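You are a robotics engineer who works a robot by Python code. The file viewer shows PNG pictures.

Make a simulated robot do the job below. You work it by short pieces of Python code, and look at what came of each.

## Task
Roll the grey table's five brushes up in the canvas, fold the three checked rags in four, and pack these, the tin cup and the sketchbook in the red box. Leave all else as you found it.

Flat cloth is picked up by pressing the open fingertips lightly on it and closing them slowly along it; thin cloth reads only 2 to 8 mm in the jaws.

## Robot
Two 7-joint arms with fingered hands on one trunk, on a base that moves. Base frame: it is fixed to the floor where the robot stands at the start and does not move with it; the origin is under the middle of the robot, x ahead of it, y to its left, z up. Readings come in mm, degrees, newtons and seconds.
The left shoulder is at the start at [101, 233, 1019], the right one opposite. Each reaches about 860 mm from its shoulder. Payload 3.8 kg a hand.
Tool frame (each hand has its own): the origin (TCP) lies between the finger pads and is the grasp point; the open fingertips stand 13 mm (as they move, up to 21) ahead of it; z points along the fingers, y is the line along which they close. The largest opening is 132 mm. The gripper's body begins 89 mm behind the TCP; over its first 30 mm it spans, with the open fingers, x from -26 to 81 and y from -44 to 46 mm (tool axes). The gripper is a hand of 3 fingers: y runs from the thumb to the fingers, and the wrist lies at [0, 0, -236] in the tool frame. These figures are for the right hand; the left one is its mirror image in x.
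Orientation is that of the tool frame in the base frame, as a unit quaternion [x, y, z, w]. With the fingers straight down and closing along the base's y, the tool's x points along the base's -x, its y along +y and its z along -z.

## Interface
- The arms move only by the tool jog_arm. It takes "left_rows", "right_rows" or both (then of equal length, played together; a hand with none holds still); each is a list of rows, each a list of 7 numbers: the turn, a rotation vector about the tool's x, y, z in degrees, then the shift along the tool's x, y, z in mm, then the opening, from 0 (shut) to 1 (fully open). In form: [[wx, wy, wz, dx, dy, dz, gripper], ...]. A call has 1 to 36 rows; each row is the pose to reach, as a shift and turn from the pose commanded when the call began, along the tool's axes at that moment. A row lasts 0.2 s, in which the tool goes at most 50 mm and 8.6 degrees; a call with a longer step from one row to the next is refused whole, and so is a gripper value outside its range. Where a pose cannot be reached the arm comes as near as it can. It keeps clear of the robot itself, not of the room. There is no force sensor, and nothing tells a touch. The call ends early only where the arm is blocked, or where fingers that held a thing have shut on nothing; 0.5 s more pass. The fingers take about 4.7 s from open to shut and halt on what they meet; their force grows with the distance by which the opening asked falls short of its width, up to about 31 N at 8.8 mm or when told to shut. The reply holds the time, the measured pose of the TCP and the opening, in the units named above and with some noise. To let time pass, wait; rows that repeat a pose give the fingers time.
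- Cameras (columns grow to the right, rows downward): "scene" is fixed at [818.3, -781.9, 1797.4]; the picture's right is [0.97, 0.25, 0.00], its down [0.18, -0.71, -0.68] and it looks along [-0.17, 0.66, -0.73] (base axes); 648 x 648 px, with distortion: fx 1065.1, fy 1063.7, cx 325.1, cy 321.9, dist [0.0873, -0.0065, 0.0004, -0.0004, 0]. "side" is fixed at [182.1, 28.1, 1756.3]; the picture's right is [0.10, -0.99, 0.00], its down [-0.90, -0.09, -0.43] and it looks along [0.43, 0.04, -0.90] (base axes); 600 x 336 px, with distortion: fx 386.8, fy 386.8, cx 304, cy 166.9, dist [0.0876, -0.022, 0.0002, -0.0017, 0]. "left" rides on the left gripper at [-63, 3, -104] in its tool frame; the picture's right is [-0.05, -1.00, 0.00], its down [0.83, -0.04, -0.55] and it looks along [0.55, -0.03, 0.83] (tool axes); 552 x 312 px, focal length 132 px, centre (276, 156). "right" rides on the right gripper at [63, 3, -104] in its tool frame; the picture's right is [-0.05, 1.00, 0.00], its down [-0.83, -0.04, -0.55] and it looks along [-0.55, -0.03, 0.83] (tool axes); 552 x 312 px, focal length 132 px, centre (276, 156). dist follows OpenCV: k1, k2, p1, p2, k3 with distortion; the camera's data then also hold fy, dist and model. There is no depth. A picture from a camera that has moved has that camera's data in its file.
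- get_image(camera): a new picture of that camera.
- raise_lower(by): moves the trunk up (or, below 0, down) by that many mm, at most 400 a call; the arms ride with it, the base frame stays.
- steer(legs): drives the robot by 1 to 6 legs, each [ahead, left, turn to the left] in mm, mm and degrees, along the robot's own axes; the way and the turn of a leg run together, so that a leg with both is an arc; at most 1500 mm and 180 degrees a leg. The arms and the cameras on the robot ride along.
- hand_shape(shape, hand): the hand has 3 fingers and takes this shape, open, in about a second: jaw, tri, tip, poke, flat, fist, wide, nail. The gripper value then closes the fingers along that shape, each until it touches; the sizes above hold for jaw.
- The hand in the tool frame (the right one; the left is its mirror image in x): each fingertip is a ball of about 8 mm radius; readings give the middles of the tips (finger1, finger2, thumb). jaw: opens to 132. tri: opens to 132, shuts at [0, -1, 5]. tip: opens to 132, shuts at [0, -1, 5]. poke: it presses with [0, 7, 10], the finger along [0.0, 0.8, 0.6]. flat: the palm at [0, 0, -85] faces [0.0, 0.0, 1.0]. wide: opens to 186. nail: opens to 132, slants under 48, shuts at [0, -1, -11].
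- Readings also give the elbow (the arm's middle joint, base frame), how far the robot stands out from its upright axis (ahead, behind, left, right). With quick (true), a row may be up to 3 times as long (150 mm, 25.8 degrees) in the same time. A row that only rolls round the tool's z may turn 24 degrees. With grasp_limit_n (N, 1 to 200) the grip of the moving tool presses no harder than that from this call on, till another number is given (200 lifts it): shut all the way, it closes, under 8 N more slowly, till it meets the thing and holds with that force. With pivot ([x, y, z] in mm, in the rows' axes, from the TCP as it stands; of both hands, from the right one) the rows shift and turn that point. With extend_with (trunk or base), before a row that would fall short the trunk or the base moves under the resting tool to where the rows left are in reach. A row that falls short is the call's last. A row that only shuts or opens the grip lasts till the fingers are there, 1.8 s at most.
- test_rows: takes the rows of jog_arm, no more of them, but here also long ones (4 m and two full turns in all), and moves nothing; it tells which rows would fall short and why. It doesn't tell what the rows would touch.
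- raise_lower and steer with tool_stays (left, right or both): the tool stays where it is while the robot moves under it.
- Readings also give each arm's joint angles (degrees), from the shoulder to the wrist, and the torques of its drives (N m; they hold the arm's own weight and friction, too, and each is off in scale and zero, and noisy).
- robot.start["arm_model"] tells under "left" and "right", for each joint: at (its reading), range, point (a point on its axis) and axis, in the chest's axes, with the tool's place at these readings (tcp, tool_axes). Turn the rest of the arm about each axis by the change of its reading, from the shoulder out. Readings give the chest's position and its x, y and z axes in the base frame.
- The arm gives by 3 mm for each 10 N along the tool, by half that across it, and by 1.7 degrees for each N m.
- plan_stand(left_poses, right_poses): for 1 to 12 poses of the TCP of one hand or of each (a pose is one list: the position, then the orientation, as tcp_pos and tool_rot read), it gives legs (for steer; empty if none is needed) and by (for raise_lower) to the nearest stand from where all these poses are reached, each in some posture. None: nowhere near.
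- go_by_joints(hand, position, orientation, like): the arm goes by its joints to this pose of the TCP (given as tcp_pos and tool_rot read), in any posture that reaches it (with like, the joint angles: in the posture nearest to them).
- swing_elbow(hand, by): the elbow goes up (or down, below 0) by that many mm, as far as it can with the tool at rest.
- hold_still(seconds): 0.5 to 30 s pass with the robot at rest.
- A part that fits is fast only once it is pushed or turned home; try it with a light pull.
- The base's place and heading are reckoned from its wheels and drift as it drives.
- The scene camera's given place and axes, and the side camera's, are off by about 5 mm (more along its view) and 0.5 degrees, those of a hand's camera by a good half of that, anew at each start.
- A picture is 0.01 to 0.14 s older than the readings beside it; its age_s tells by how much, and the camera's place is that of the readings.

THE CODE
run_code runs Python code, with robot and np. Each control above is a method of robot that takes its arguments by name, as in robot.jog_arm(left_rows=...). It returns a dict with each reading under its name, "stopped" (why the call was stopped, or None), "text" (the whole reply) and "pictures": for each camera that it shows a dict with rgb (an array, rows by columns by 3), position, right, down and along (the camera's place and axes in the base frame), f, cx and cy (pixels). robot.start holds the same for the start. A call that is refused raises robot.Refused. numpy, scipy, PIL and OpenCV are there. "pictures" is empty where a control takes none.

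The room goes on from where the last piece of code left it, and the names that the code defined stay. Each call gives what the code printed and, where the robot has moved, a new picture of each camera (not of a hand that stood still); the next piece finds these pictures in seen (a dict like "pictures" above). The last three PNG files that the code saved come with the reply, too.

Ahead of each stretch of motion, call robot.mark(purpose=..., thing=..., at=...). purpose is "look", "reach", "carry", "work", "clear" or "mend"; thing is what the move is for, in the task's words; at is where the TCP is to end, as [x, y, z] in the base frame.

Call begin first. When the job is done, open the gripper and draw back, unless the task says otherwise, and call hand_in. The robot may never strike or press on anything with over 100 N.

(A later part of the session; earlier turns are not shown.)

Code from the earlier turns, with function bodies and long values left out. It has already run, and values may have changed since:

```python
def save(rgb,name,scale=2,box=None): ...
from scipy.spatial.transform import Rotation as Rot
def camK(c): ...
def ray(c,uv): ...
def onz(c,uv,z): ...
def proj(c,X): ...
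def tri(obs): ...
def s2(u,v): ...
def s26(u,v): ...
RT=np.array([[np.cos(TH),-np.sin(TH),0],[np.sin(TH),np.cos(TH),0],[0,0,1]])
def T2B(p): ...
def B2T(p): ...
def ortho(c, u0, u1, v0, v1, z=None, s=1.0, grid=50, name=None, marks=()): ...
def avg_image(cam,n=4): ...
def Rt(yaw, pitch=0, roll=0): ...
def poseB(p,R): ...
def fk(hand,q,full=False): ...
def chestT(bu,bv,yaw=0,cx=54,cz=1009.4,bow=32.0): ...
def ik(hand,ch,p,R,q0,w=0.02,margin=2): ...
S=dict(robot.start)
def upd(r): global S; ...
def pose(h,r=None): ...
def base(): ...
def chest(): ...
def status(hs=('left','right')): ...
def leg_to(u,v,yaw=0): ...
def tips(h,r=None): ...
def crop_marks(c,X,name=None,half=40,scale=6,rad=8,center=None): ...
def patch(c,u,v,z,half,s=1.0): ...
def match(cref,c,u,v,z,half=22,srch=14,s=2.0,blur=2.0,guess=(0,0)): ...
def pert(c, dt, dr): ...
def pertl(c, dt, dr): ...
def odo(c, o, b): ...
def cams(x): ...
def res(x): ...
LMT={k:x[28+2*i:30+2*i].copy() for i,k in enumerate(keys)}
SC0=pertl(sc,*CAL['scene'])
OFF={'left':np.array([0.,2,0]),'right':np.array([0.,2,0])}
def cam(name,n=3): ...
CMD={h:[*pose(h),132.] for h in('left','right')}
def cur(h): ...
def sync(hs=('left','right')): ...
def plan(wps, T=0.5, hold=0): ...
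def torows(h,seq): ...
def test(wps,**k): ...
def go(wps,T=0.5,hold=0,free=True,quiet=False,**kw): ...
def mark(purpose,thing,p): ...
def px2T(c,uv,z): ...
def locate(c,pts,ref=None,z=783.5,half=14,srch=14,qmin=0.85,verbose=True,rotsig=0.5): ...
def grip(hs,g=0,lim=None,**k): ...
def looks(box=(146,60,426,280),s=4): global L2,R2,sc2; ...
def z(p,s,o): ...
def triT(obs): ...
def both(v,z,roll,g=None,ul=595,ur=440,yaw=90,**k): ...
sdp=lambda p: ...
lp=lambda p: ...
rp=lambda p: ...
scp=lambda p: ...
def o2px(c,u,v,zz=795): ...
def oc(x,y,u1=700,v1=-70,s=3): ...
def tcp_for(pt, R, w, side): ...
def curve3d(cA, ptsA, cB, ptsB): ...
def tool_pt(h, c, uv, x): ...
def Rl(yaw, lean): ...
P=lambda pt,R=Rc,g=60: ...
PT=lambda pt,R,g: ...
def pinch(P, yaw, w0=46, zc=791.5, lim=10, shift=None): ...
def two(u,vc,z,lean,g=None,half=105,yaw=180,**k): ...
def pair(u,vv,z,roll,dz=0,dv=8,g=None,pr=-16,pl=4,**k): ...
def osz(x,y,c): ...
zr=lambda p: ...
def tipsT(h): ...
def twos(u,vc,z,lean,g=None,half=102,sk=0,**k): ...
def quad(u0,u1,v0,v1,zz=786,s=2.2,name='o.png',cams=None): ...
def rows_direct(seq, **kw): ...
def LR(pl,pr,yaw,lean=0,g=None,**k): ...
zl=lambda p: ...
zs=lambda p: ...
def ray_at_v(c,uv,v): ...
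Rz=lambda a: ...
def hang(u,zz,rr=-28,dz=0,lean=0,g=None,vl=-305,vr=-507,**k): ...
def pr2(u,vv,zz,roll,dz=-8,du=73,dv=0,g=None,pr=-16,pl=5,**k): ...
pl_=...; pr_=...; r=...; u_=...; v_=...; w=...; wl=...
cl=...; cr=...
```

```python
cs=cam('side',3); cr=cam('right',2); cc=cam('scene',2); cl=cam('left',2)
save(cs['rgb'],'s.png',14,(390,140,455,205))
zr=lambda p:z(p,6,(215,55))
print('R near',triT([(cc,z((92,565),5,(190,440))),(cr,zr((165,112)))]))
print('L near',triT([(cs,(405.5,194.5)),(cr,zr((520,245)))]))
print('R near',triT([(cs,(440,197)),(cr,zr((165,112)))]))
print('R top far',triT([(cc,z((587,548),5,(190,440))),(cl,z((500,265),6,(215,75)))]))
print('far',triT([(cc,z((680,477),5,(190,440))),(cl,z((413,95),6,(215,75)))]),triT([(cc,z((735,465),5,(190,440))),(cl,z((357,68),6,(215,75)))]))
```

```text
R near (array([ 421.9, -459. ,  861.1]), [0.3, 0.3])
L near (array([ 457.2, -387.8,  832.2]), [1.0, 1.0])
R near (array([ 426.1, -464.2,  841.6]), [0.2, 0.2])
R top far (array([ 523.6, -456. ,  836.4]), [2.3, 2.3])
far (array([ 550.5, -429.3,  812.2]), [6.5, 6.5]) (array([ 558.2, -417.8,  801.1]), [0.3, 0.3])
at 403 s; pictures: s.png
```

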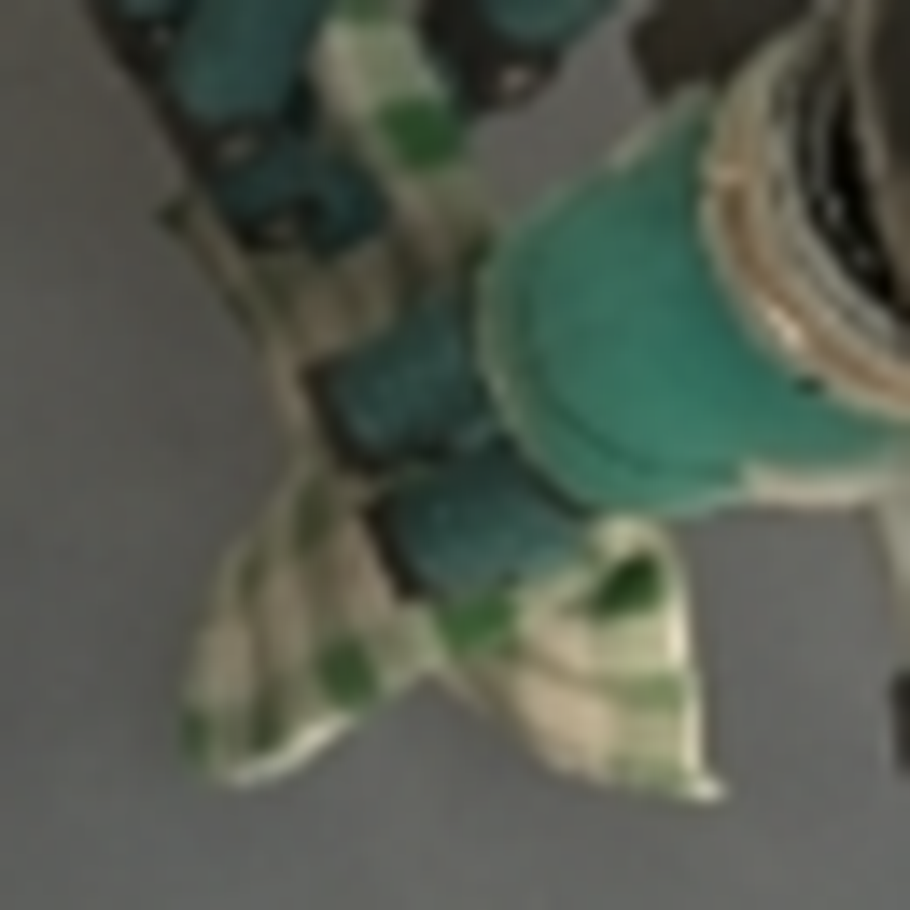

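```python
kw=dict(pr=-12,pl=8)
wl=[pr2(465,-436,916,12,dz=2,v=70,**kw),pr2(470,-404,896,17,dz=4,v=85,**kw),pr2(479,-371,874,19,dz=3,v=85,**kw),pr2(490,-327,830,17,dz=0,v=85,**kw),pr2(494,-303,807,12,dz=-2,v=70,**kw)]
r=test(wl)
if 'every row' in r['text']:
    mark('work','green checked rag',[494,-303,807])
    go(wl,T=0.3)
    cs=cam('side',3); cc=cam('scene',3); cr=cam('right',3); cl=cam('left',3)
    quad(420,640,-480,-240,zz=790,s=2.5)
    save(cr['rgb'],'r.png',4,(140,70,400,230)); save(cl['rgb'],'l.png',4,(180,70,440,230))
```

```text
16 rows: every row is in reach
left fingertips at the last pose, as now bent (base frame): [[648.0, -52.0, 800.0], [626.0, -62.0, 803.0], [645.0, -73.0, 808.0]]
right fingertips at the last pose, as now bent (base frame): [[559.0, -93.0, 799.0], [580.0, -79.0, 802.0], [575.0, -100.0, 807.0]]
t=406.1 rows=15 left at [ 566.6 -303.   804.4] err [-0.4 -0.  -0.6] [-0.3  0.   0.2] w 7.4 tips [[-11.9, 10.1, 4.0], [11.5, 8.9, 5.6], [0.1, -9.0, 1.7]] q [84.6, 16.4, -79.5, 69.4, -89.5, 69.9, -19.7]
t=406.1 rows=15 right at [ 493.7 -302.6  807. ] err [-0.3  0.4  0. ] [ 0.  0. -0.] w 5.3 tips [[11.9, 7.3, 4.5], [-11.7, 10.1, 4.6], [0.3, -8.3, 2.3]] q [76.7, 39.3, -85.2, 119.2, 57.3, -93.1, 4.6]
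at 406 s; pictures: scene, right, left, side, o.png, r.png, l.png
```

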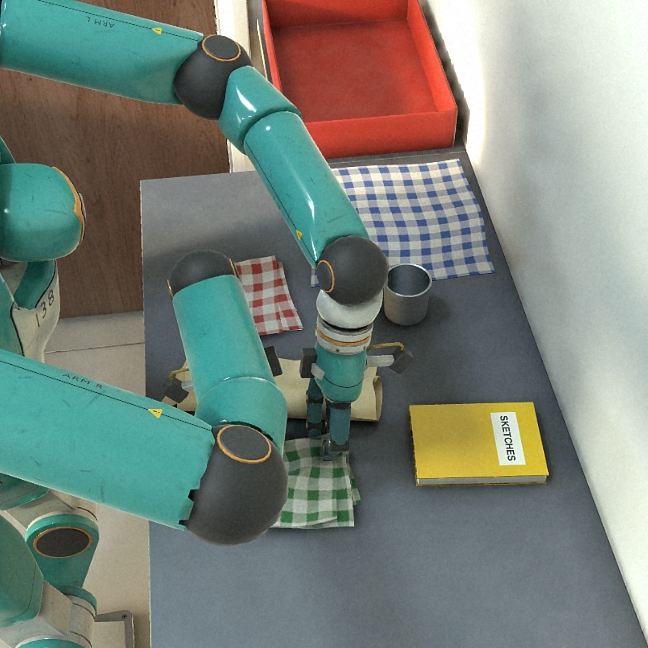

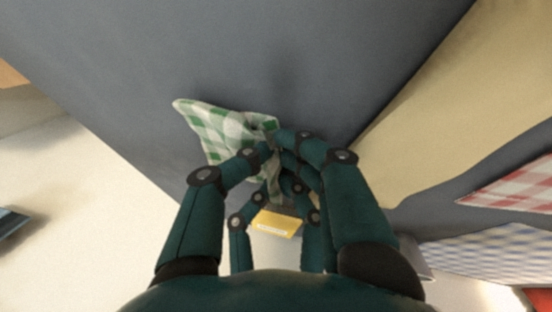

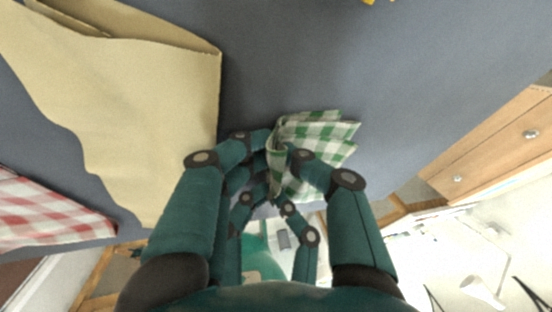

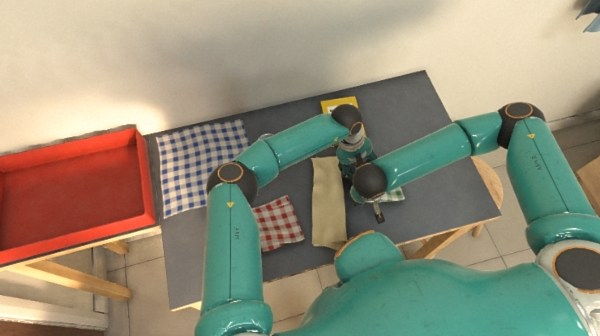

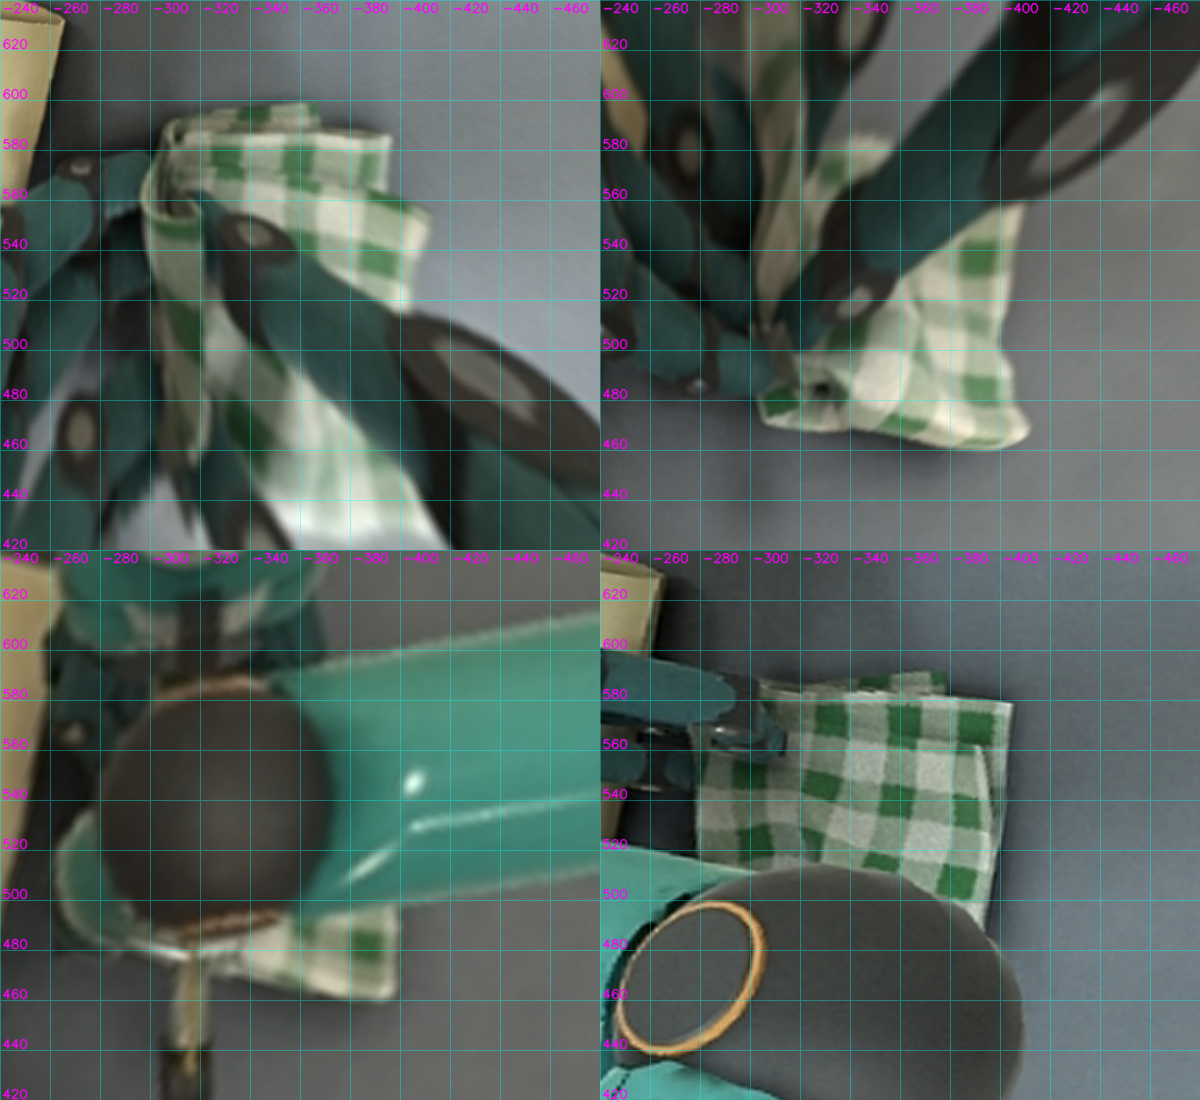

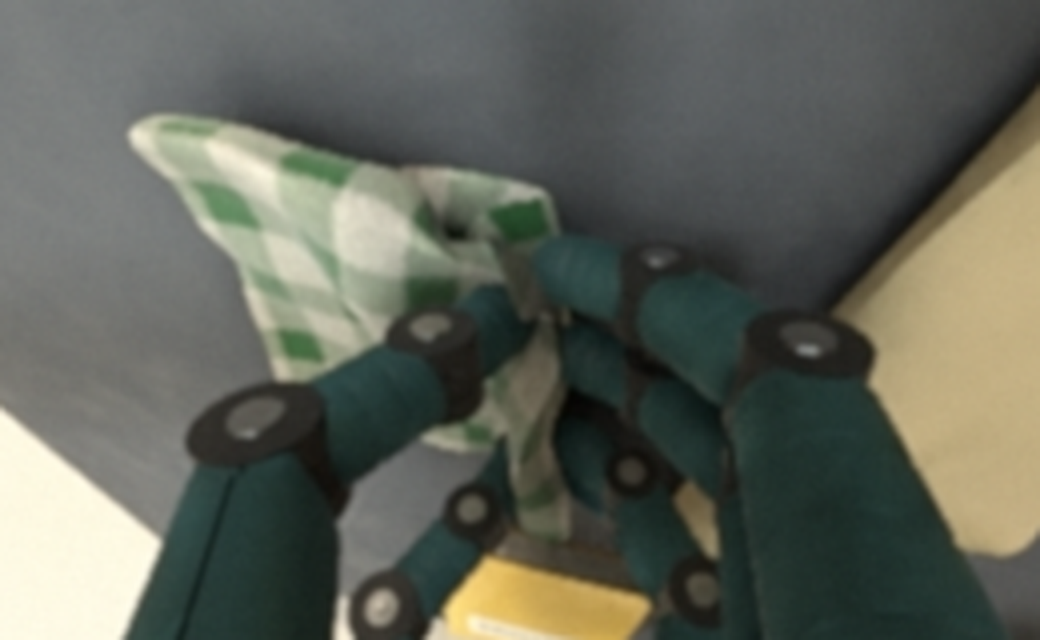

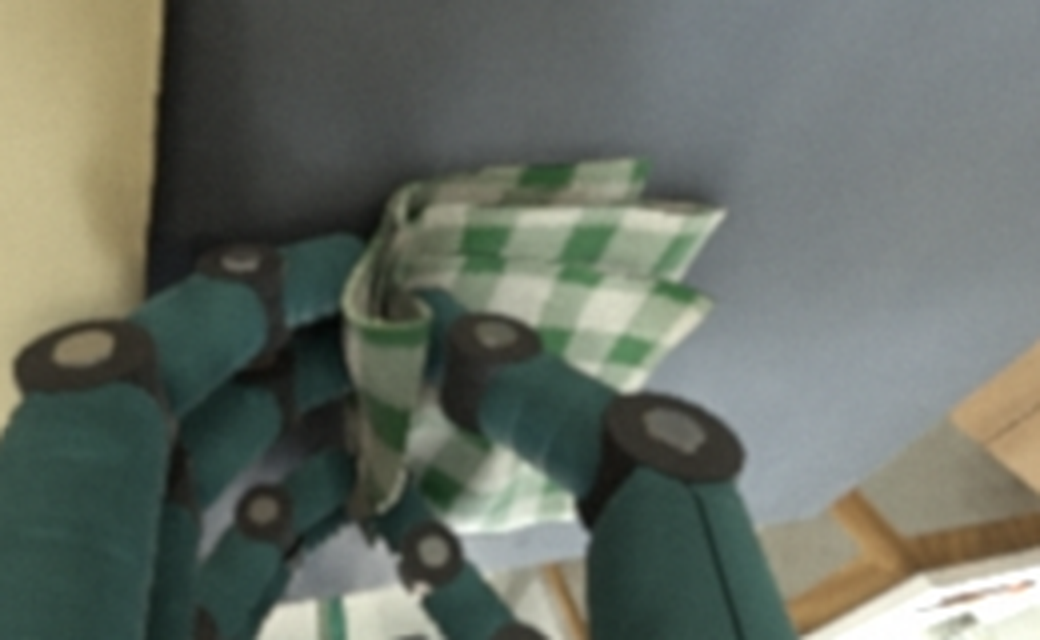

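```python
mark('clear','green checked rag',[494,-290,870])
for h in('left','right'): CMD[h][2]=float(S[h+'_grip_width'])
w=[pr2(494,-300,808,6,dz=-2,g=22,t=0.65,**kw),pr2(494,-278,813,-8,dz=-2,g=24,t=0.5,**kw),pr2(494,-276,850,-6,dz=0,g=28,t=0.35,**kw),
   {'left':([560,-200,900],Rt(100,4),36),'right':([470,-380,900],Rt(100,-4),36),'v':170}]
r=test(w)
if 'every row' in r['text']:
    go(w,T=0.3)
    cs=cam('side',4); cc=cam('scene',4); cr=cam('right',3); cl=cam('left',3)
    quad(420,640,-460,-220,zz=790,s=2.5)
    save(cr['rgb'],'r.png',4,(220,90,460,230)); save(cl['rgb'],'l.png',4,(270,80,480,230))
```

```text
14 rows: every row is in reach
left fingertips at the last pose, as now bent (base frame): [[601.0, 43.0, 899.0], [581.0, 30.0, 899.0], [601.0, 21.0, 901.0]]
right fingertips at the last pose, as now bent (base frame): [[565.0, -174.0, 895.0], [584.0, -160.0, 896.0], [583.0, -180.0, 897.0]]
t=409.2 rows=13 left at [ 560.  -200.3  900. ] err [ 0.  -0.3  0. ] [-0.  -0.1  0. ] w 34.2 tips [[-11.0, 26.5, 6.4], [11.9, 25.4, 5.7], [-0.1, -27.3, 3.9]] q [93.8, 32.5, -79.7, 91.3, -87.5, 83.2, -1.8]
t=409.2 rows=13 right at [ 469.8 -380.1  900.2] err [-0.2 -0.1  0.2] [ 0.3 -0.1 -0.1] w 34.8 tips [[12.1, 26.4, 6.2], [-12.3, 26.0, 6.2], [0.1, -26.3, 4.9]] q [78.1, 68.2, -73.3, 134.1, 78.4, -81.4, -16.8]
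at 409 s; pictures: scene, right, left, side, o.png, r.png, l.png
```

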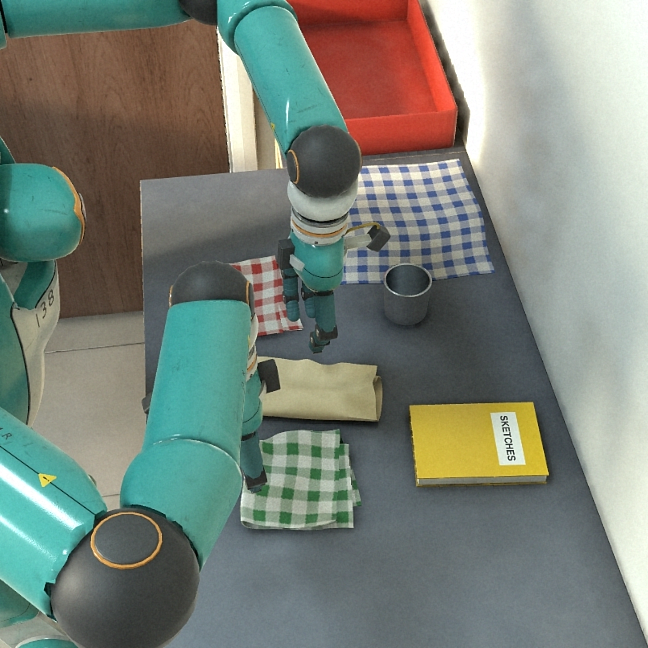

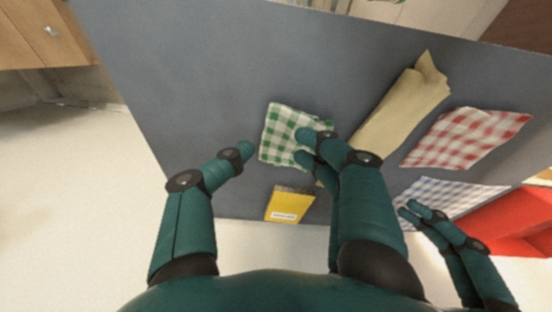

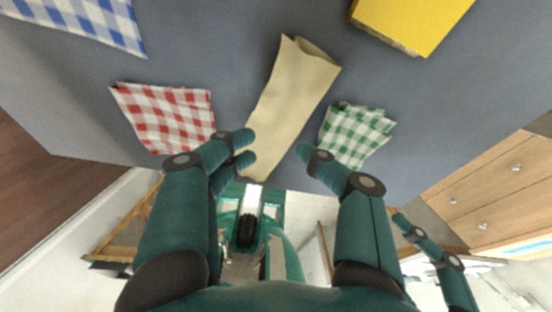

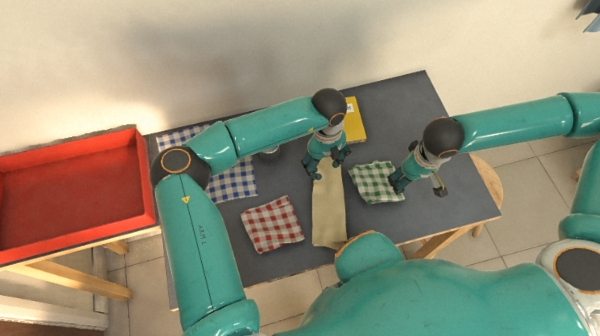

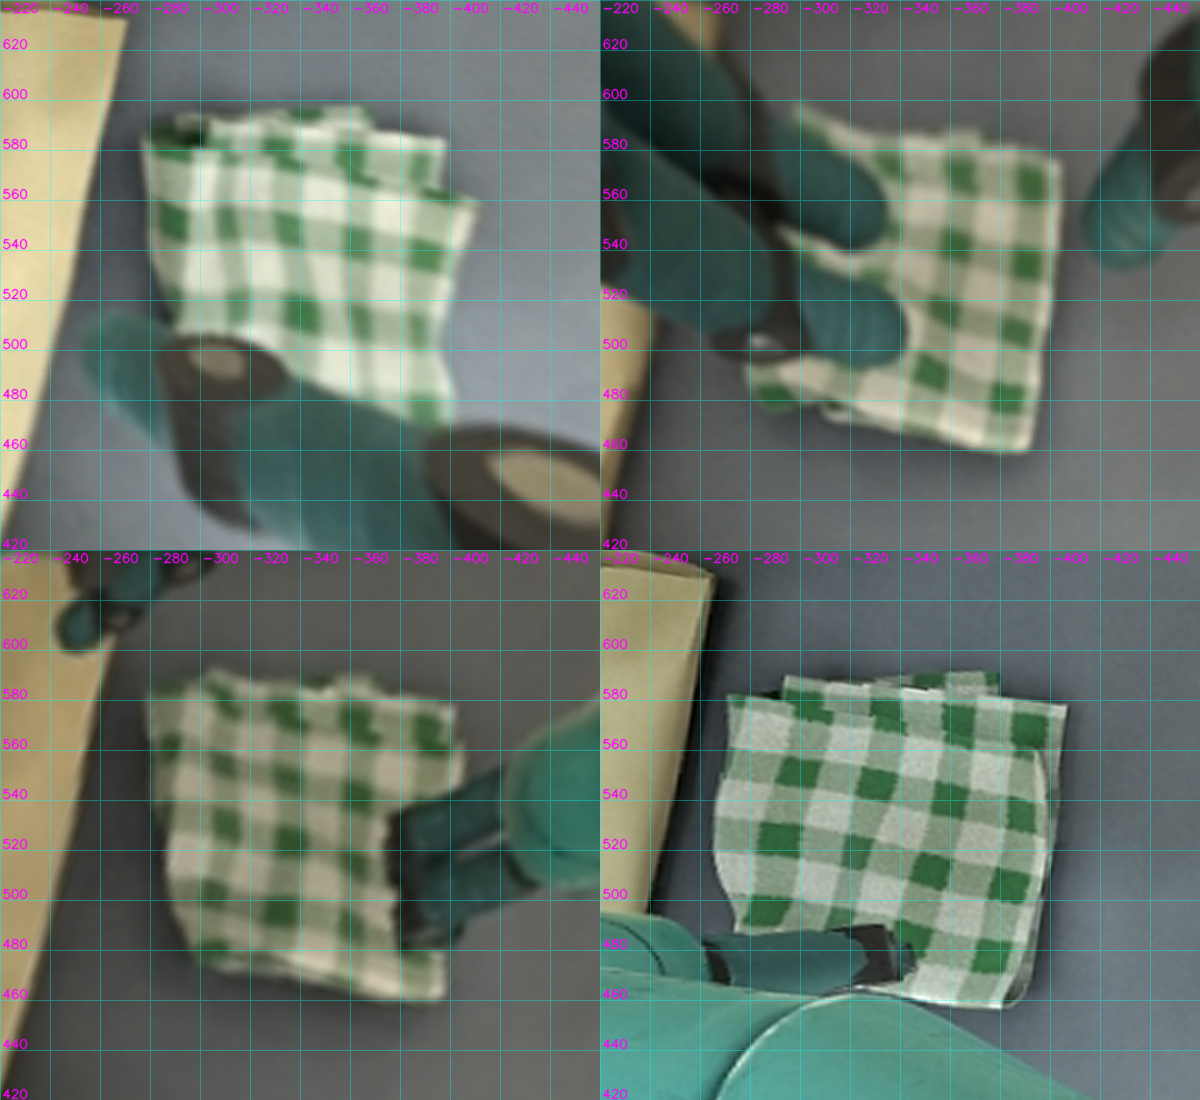

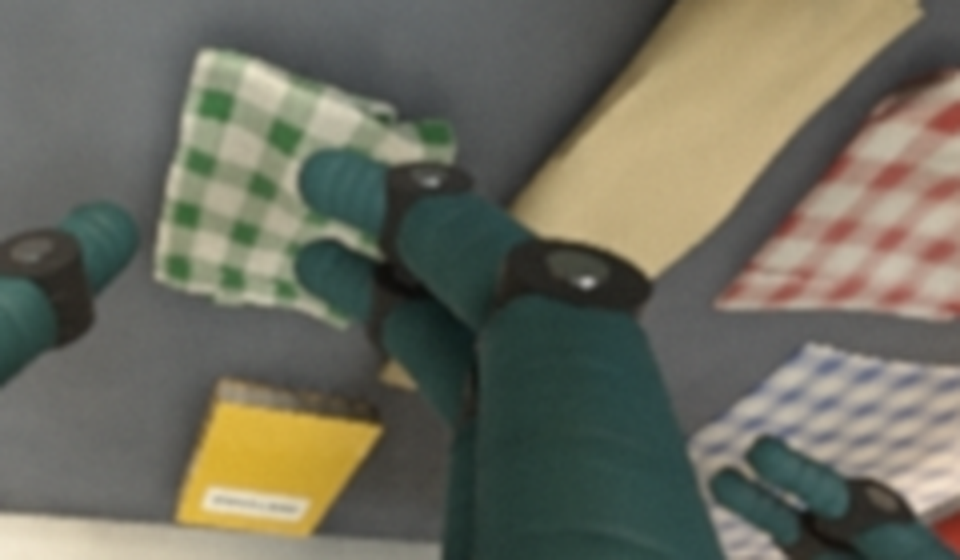

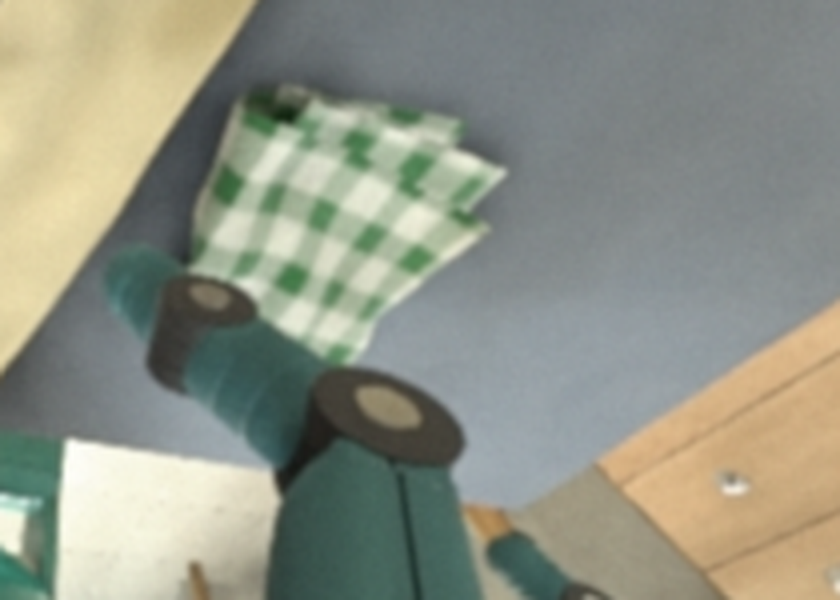

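```python
print(LMT)
cs=cam('side',5); cc=cam('scene',5)
save(cs['rgb'],'s.png',5,(0,100,200,280)); save(cc['rgb'],'sc.png',4,(230,0,500,200))
```

```text
{'b1': array([659.4, 101.3]), 'b2': array([619.9, 161.5]), 'b3': array([619.1,  41.3]), 'b4': array([778.7,  29.9]), 'bFL': array([837.1, 216.3]), 'bFR': array([831.2, -31.7]), 'bNL': array([586.2, 225.1]), 'bNR': array([581. , -23.3]), 'blu': array([581.6, -88.4]), 'cFL': array([641.7, -57.4]), 'cFR': array([ 636.3, -335. ]), 'cNL': array([388., -49.]), 'cNR': array([ 384. , -326.9]), 'green': array([ 508.6, -139.3]), 'orng': array([523. , -90.7]), 'r1': array([ 447.6, -417.3]), 'r2': array([ 557. , -448.2]), 'r3': array([ 596.9, -488.4]), 'r4': array([ 427.4, -487.3]), 'rFL': array([ 640.4, -364. ]), 'rNL': array([ 390. , -356.7])}
at 409 s; pictures: s.png, sc.png
```

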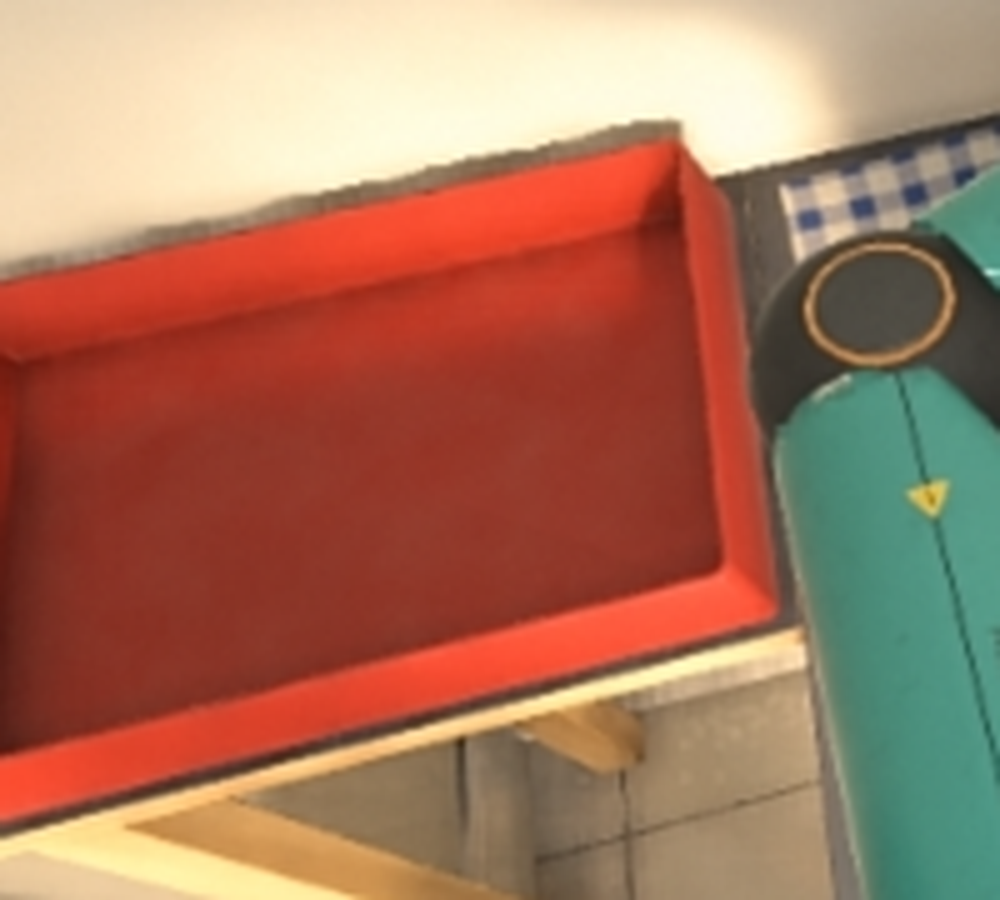

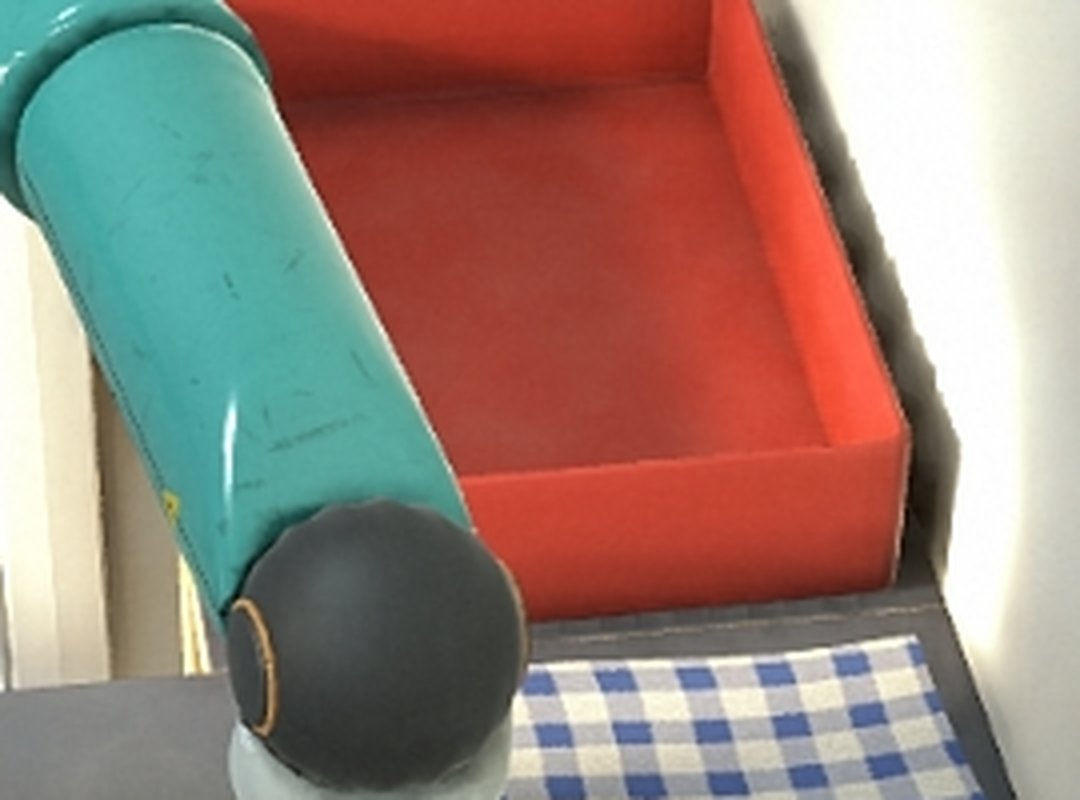

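```python
zs=lambda p:z(p,5,(0,100)); zc_=lambda p:z(p,4,(230,0))
print('rim FR',triT([(cs,zs((680,138))),(cc,zc_((905,432)))]))
print('floor FL',triT([(cs,zs((18,362))),(cc,zc_((708,78)))]))
print('rim NR',triT([(cs,zs((726,566))),(SC0,(287,122.5))]))
print('base NR',triT([(cs,zs((777,610))),(SC0,(288,162))]))
print('floor FR',px2T(cs,zs((682,222)),784))
save(SC0['rgb'],'sc.png',4,(230,0,500,200))
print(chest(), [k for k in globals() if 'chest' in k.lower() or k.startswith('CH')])
```

```text
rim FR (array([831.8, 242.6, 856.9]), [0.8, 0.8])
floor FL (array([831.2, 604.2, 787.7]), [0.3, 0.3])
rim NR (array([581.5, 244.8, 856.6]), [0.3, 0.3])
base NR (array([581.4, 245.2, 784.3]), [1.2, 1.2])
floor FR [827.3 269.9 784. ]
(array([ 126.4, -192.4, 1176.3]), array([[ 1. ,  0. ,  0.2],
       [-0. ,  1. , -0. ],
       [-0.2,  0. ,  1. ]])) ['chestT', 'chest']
at 409 s; pictures: sc.png
```

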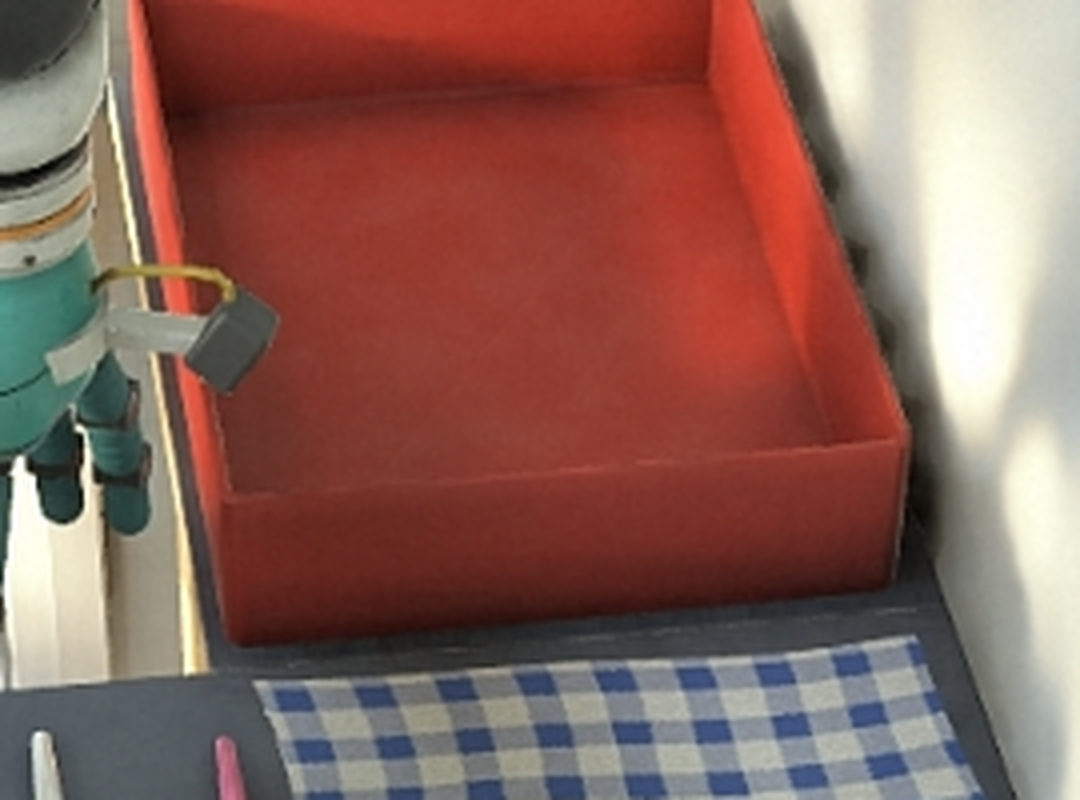

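```python
print(S['chest position'],S['chest axes'],S['robot x, y, heading'])
print(robot.start['chest position'] if 'chest position' in robot.start else [k for k in robot.start], robot.start.get('chest axes'))
print([ (k,S[k]) for k in S if 'stand' in k or 'elbow' in k])
def toBq(p,R,h):
    return list(T2B(np.array(p,float)+OFF[h]))+list(Rot.from_matrix(RT@R).as_quat())
lp=[toBq(p,R,'left') for p,R in [([712,200,792],Rl(180,-2)),([740,200,925],Rl(180,2)),([600,200,803],Rl(180,19)),([690,100,793],Rt(93,5)),([700,-85,830],Rt(90)),([525,-342,795],Rt(90)),([515,-195,795],Rt(90)),([785,400,800],Rt(180)),([660,540,800],Rt(90)),([650,320,920],Rt(90))]]
rp=[toBq(p,R,'right') for p,R in [([707,-3,792],Rl(180,-2)),([740,-3,925],Rl(180,2)),([600,-3,803],Rl(180,19)),([615,100,793],Rt(92,-16)),([615,100,935],Rt(92,-16)),([742,-317,793],Rt(85))]]
r=robot.plan_stand(left_poses=lp,right_poses=rp); print(r['text'])
r=robot.plan_stand(left_poses=lp[:5]+lp[7:],right_poses=rp[:5]); print(r['text'])
```

```text
[189.3, -131.0, 1176.3] [[0.9189, 0.3579, -0.1663], [-0.3629, 0.9318, 0.0001], [0.155, 0.0602, 0.9861]] [200.7, -124.7, 21.6]
[54.0, 0.0, 1009.4] [[0.8479, 0.0, -0.5301], [0.0, 1.0, 0.0], [0.5301, 0.0, 0.8479]]
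[('left_elbow', [425.1, 264.9, 1179.1]), ('right_elbow', [608.0, -474.0, 1180.0]), ('stands out', [520.0, 280.0, 340.0, 540.0])]
legs: None
by: None
legs: None
by: None
at 409 s; pictures: scene, side
```

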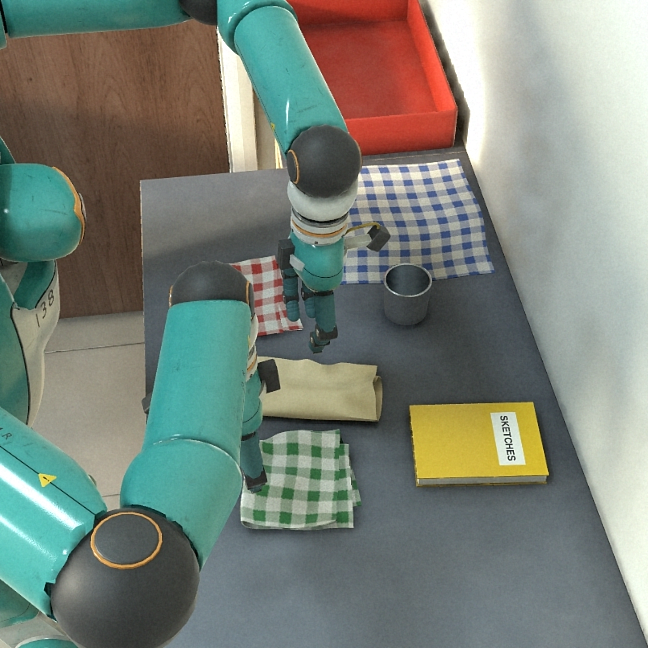

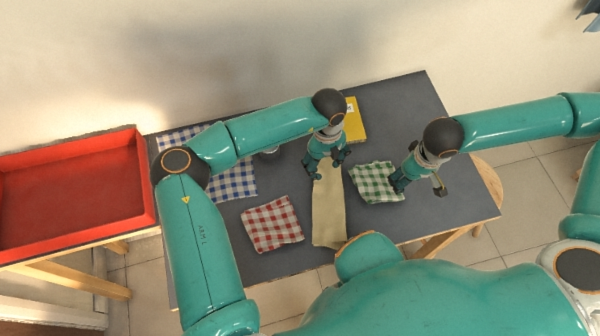

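```python
def chS(bu,bv,f,yaw=0):
    # f=0 top, f=1 start height
    return chestT(bu,bv,yaw,cx=-13+67*f,cz=1176.3-167*f,bow=9.5+22.5*f)
qL=np.array(S['left_joint angles']);qR=np.array(S['right_joint angles'])
def reach(h,ch,p,R,q0=None):
    q,e,er,el=ik(h,ch,np.array(p,float)+OFF[h],R,(qL if h=='left' else qR) if q0 is None else q0)
    return e+3*er,q
LP={'pinL':([712,200,792],Rl(180,-2)),'hangL':([745,200,925],Rl(180,2)),'layL':([600,200,803],Rl(180,19)),'midL':([690,100,793],Rt(93,5)),'cup':([700,-85,830],Rt(90)),'green':([525,-310,795],Rt(90)),'roll':([515,-195,795],Rt(81)),'boxroll':([770,400,800],Rt(171)),'boxNL':([660,540,800],Rt(90)),'boxFL':([780,560,830],Rt(90)),'book':([742,-317,793],Rt(85))}
RP={'pinR':([707,-3,792],Rl(180,-2)),'hangR':([745,-3,925],Rl(180,2)),'layR':([600,-3,803],Rl(180,19)),'midR':([615,100,793],Rt(92,-16)),'midR2':([615,100,935],Rt(92,-16)),'bookR':([742,-317,793],Rt(85)),'greenR':([525,-310,795],Rt(90)),'boxR':([660,330,800],Rt(90))}
for bu,bv,f in [(139,0,0),(139,0,.5),(139,0,1),(139,-60,1),(139,60,1),(170,0,.5),(170,0,1),(170,-60,1),(170,100,0)]:
    ch=chS(bu,bv,f)
    print((bu,bv,f),{k:int(reach('left',ch,*v)[0]) for k,v in LP.items() if reach('left',ch,*v)[0]>2},{k:int(reach('right',ch,*v)[0]) for k,v in RP.items() if reach('right',ch,*v)[0]>2})
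```

```text
(139, 0, 0) {'cup': 8, 'green': 50, 'boxroll': 18, 'boxFL': 70, 'book': 171} {'boxR': 129}
(139, 0, 0.5) {'green': 15, 'boxFL': 35, 'book': 129} {'boxR': 90}
(139, 0, 1) {'boxFL': 12, 'book': 101} {'boxR': 67}
(139, -60, 1) {'boxFL': 39, 'book': 65} {'boxR': 109}
(139, 60, 1) {'green': 40, 'book': 141} {'boxR': 28}
(170, 0, 0.5) {'green': 7, 'boxFL': 13, 'book': 109} {'boxR': 75}
(170, 0, 1) {'book': 83} {'boxR': 52}
(170, -60, 1) {'boxFL': 19, 'book': 46} {'boxR': 95}
(170, 100, 0) {'cup': 35, 'green': 126, 'roll': 26, 'boxFL': 11, 'book': 224} {'boxR': 44}
at 409 s; pictures: none, as the robot has not moved
```

```python
cl=cam('left',4); cs=cam('side',4); cc=cam('scene',4)
save(cl['rgb'],'l.png',5,(150,160,350,300)); save(cs['rgb'],'s.png',5,(60,220,300,336)); save(cc['rgb'],'sc.png',3,(0,300,200,648))
st=robot.start
print({k:st[k] for k in st if 'stand' in k})
print(st['text'][:1500])
```

```text
{'stands out': [530.0, 290.0, 560.0, 420.0]}
t: 0.0
left_tcp_pos: [441.5, 250.1, 943.6]
left_tool_rot: [-0.003, 1.0, 0.002, 0.003]
left_grip_width: 131.9
left_shape: jaw
left_fingertips: [[-12.2, 73.9, 5.0], [12.2, 74.3, 5.5], [-0.4, -75.3, 3.7]]
left_joint angles: [134.7, 88.9, -77.1, 116.9, -66.1, 98.3, -30.1]
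left_joint torques: [10.88, 1.46, 7.48, -2.59, -0.19, 0.03, -0.05]
left_elbow: [269.0, 488.1, 1124.9]
right_tcp_pos: [364.1, -67.2, 1009.6]
right_tool_rot: [-0.002, 1.0, 0.001, 0.001]
right_grip_width: 131.9
right_shape: jaw
right_fingertips: [[12.3, 73.1, 5.7], [-12.4, 74.5, 4.8], [-0.5, -74.7, 3.9]]
right_joint angles: [149.0, 61.1, -72.2, 115.2, 126.5, -97.6, 0.9]
right_joint torques: [11.26, 1.38, 5.4, -3.02, 0.05, 0.02, 0.02]
right_elbow: [346.0, -361.0, 1189.1]
trunk travel left (down, up): [-308.0, 173.0]
robot x, y, heading: [-0.4, -0.7, 0.3]
stands out: [530.0, 290.0, 560.0, 420.0]
chest position: [54.0, 0.0, 1009.4]
chest axes: [[0.8479, 0.0, -0.5301], [0.0, 1.0, 0.0], [0.5301, 0.0, 0.8479]]
at 409 s; pictures: l.png, s.png, sc.png
```

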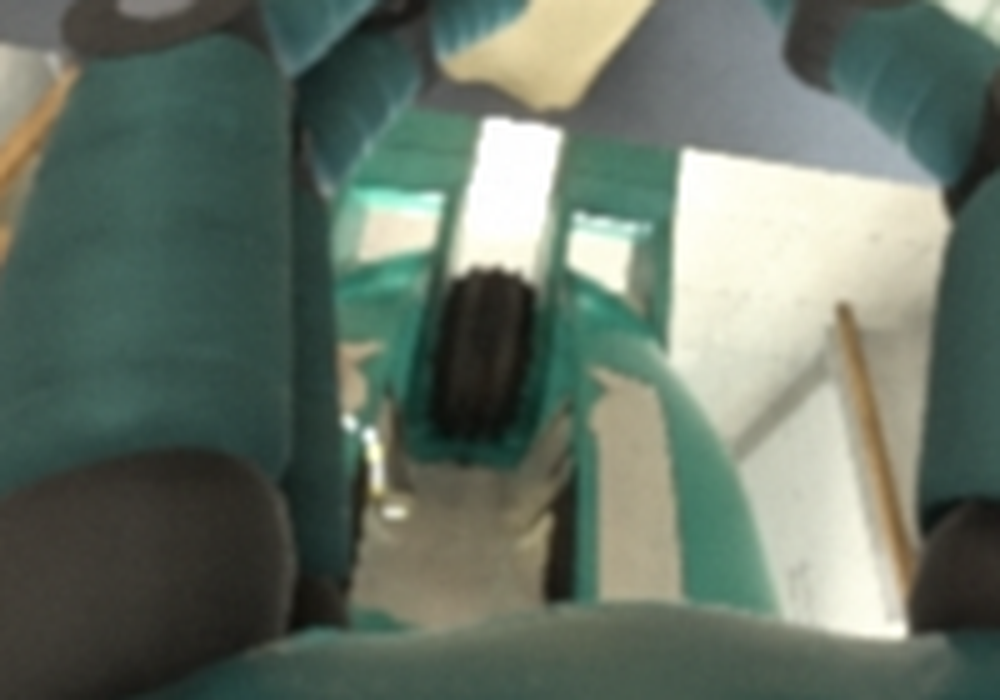

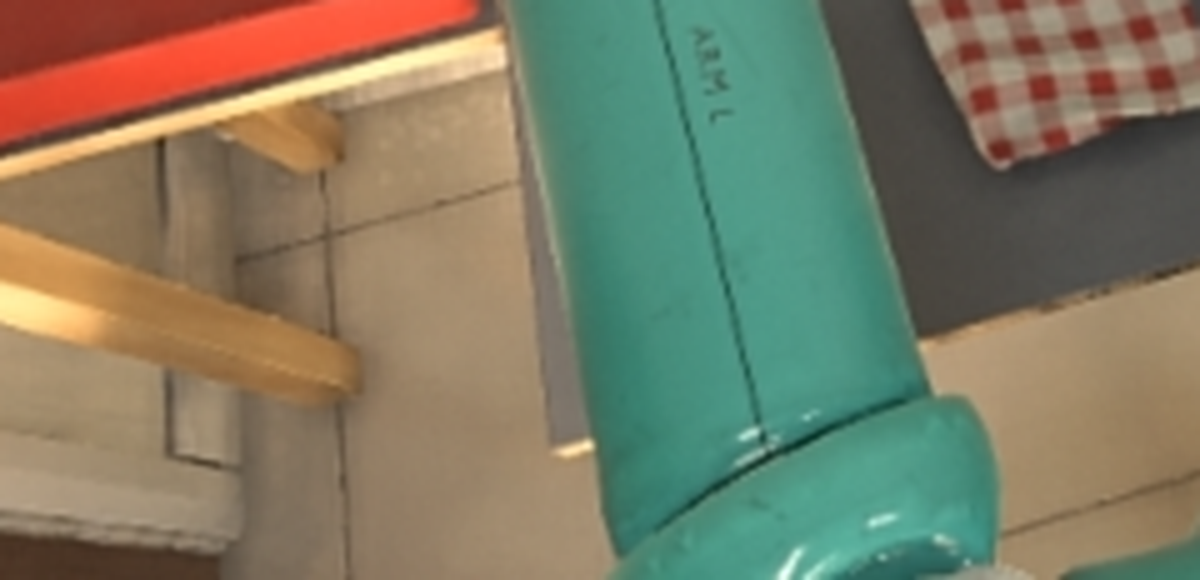

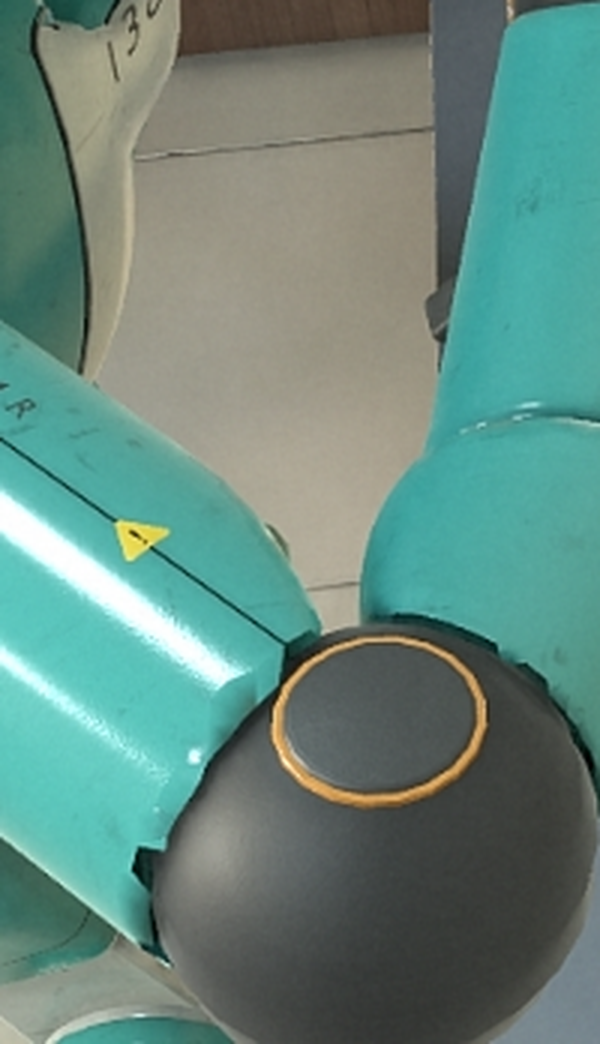

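```python
c0=robot.start['pictures']['side']
print(px2T(cs,(238,318),0), px2T(cs,(232,322),0))
save(seen['side']['rgb'],'s.png',2)
for bu,bv,f in [(139,0,0.8),(150,0,0.8),(150,-10,0.9),(139,-10,1)]:
    ch=chS(bu,bv,f)
    print((bu,bv,f))
    for k,v in LP.items():
        e,q=reach('left',ch,*v); print('  L',k,int(e),q.round().astype(int).tolist(),end='')
    print()
    for k,v in RP.items():
        e,q=reach('right',ch,*v); print('  R',k,int(e),q.round().astype(int).tolist(),end='')
    print()
```

```text
[388.5 191.7   0. ] [380.6 218.6   0. ]
(139, 0, 0.8)
  L pinL 0 [105, 60, -73, 84, -88, 88, 48]  L hangL 0 [118, 59, -70, 75, -84, 99, 43]  L layL 0 [89, 77, -59, 132, -111, 85, 78]  L midL 0 [108, 48, -73, 82, -87, 91, -29]  L cup 0 [120, 20, -75, 57, -89, 91, -27]  L green 1 [133, -21, -86, 26, -74, 84, -16]  L roll 0 [119, 7, -75, 79, -92, 89, -2]  L boxroll 0 [102, 68, -73, 57, -86, 87, 4]  L boxNL 0 [90, 92, -71, 72, -79, 81, -88]  L boxFL 20 [108, 60, -84, 11, -78, 87, -115]  L book 110 [126, -15, -87, 11, -79, 65, -42]
  R pinR 0 [110, 31, -70, 70, 86, -92, -118]  R hangR 0 [123, 30, -66, 58, 89, -101, -125]  R layR 0 [113, 41, -78, 116, 70, -89, -80]  R midR 0 [111, 22, -72, 93, 68, -93, 2]  R midR2 0 [126, 25, -66, 90, 83, -100, -1]  R bookR 0 [97, 67, -64, 77, 88, -89, -54]  R greenR 0 [86, 98, -63, 131, 93, -78, -33]  R boxR 75 [129, -21, -81, 11, 97, -73, -32]
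(150, 0, 0.8)
  L pinL 0 [104, 62, -73, 88, -88, 88, 50]  L hangL 0 [118, 61, -70, 79, -83, 98, 45]  L layL 0 [88, 77, -58, 135, -111, 86, 79]  L midL 0 [107, 49, -72, 86, -87, 91, -27]  L cup 0 [119, 21, -74, 62, -89, 91, -24]  L green 0 [129, -20, -74, 31, -88, 88, -12]  L roll 0 [119, 7, -75, 81, -92, 89, 0]  L boxroll 0 [102, 70, -73, 62, -86, 87, 6]  L boxNL 0 [90, 95, -72, 75, -78, 80, -87]  L boxFL 12 [108, 61, -83, 11, -79, 89, -115]  L book 104 [127, -16, -87, 11, -79, 66, -42]
  R pinR 0 [109, 32, -70, 73, 86, -93, -116]  R hangR 0 [122, 31, -65, 62, 89, -102, -122]  R layR 0 [113, 41, -78, 118, 70, -89, -78]  R midR 0 [110, 22, -72, 96, 68, -94, 4]  R midR2 0 [126, 25, -66, 93, 83, -101, 1]  R bookR 0 [96, 69, -63, 80, 89, -89, -52]  R greenR 0 [85, 99, -63, 134, 93, -77, -33]  R boxR 69 [130, -21, -86, 12, 103, -73, -31]
(150, -10, 0.9)
  L pinL 0 [107, 65, -71, 90, -87, 90, 50]  L hangL 0 [120, 63, -69, 80, -83, 101, 45]  L layL 0 [92, 82, -58, 137, -107, 85, 79]  L midL 0 [110, 52, -71, 89, -86, 93, -26]  L cup 0 [122, 24, -73, 66, -88, 93, -22]  L green 0 [131, -15, -73, 41, -89, 89, -7]  L roll 0 [122, 10, -74, 85, -91, 91, 2]  L boxroll 0 [104, 73, -71, 63, -86, 89, 5]  L boxNL 0 [93, 97, -71, 75, -78, 82, -89]  L boxFL 12 [112, 63, -83, 11, -80, 90, -116]  L book 93 [130, -15, -87, 11, -78, 70, -42]
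  R pinR 0 [113, 32, -69, 74, 87, -95, -114]  R hangR 0 [126, 31, -64, 61, 90, -103, -121]  R layR 0 [116, 40, -76, 118, 72, -92, -77]  R midR 0 [114, 21, -71, 95, 69, -96, 5]  R midR2 0 [130, 24, -65, 91, 84, -102, 2]  R bookR 0 [99, 70, -62, 83, 89, -92, -50]  R greenR 0 [89, 100, -60, 135, 95, -80, -31]  R boxR 72 [134, -21, -85, 11, 103, -74, -30]
(139, -10, 1)
  L pinL 0 [110, 65, -70, 89, -86, 92, 49]  L hangL 0 [124, 63, -68, 77, -83, 103, 44]  L layL 0 [97, 83, -57, 136, -104, 86, 77]  L midL 0 [113, 53, -69, 87, -85, 96, -27]  L cup 0 [126, 25, -72, 64, -88, 95, -23]  L green 0 [134, -14, -73, 40, -88, 91, -8]  L roll 0 [125, 11, -72, 84, -90, 93, 1]  L boxroll 0 [108, 73, -70, 61, -86, 91, 4]  L boxNL 0 [96, 97, -69, 74, -78, 85, -89]  L boxFL 16 [116, 64, -84, 11, -81, 91, -116]  L book 95 [134, -13, -87, 11, -77, 71, -43]
  R pinR 0 [116, 33, -67, 73, 87, -96, -115]  R hangR 0 [130, 30, -64, 58, 89, -105, -123]  R layR 0 [119, 41, -74, 117, 74, -94, -78]  R midR 0 [118, 22, -70, 94, 71, -97, 4]  R midR2 0 [133, 25, -64, 88, 85, -104, 0]  R bookR 0 [102, 70, -61, 81, 89, -94, -50]  R greenR 0 [92, 101, -58, 134, 98, -82, -31]  R boxR 74 [137, -20, -81, 11, 99, -76, -30]
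at 409 s; pictures: s.png
```

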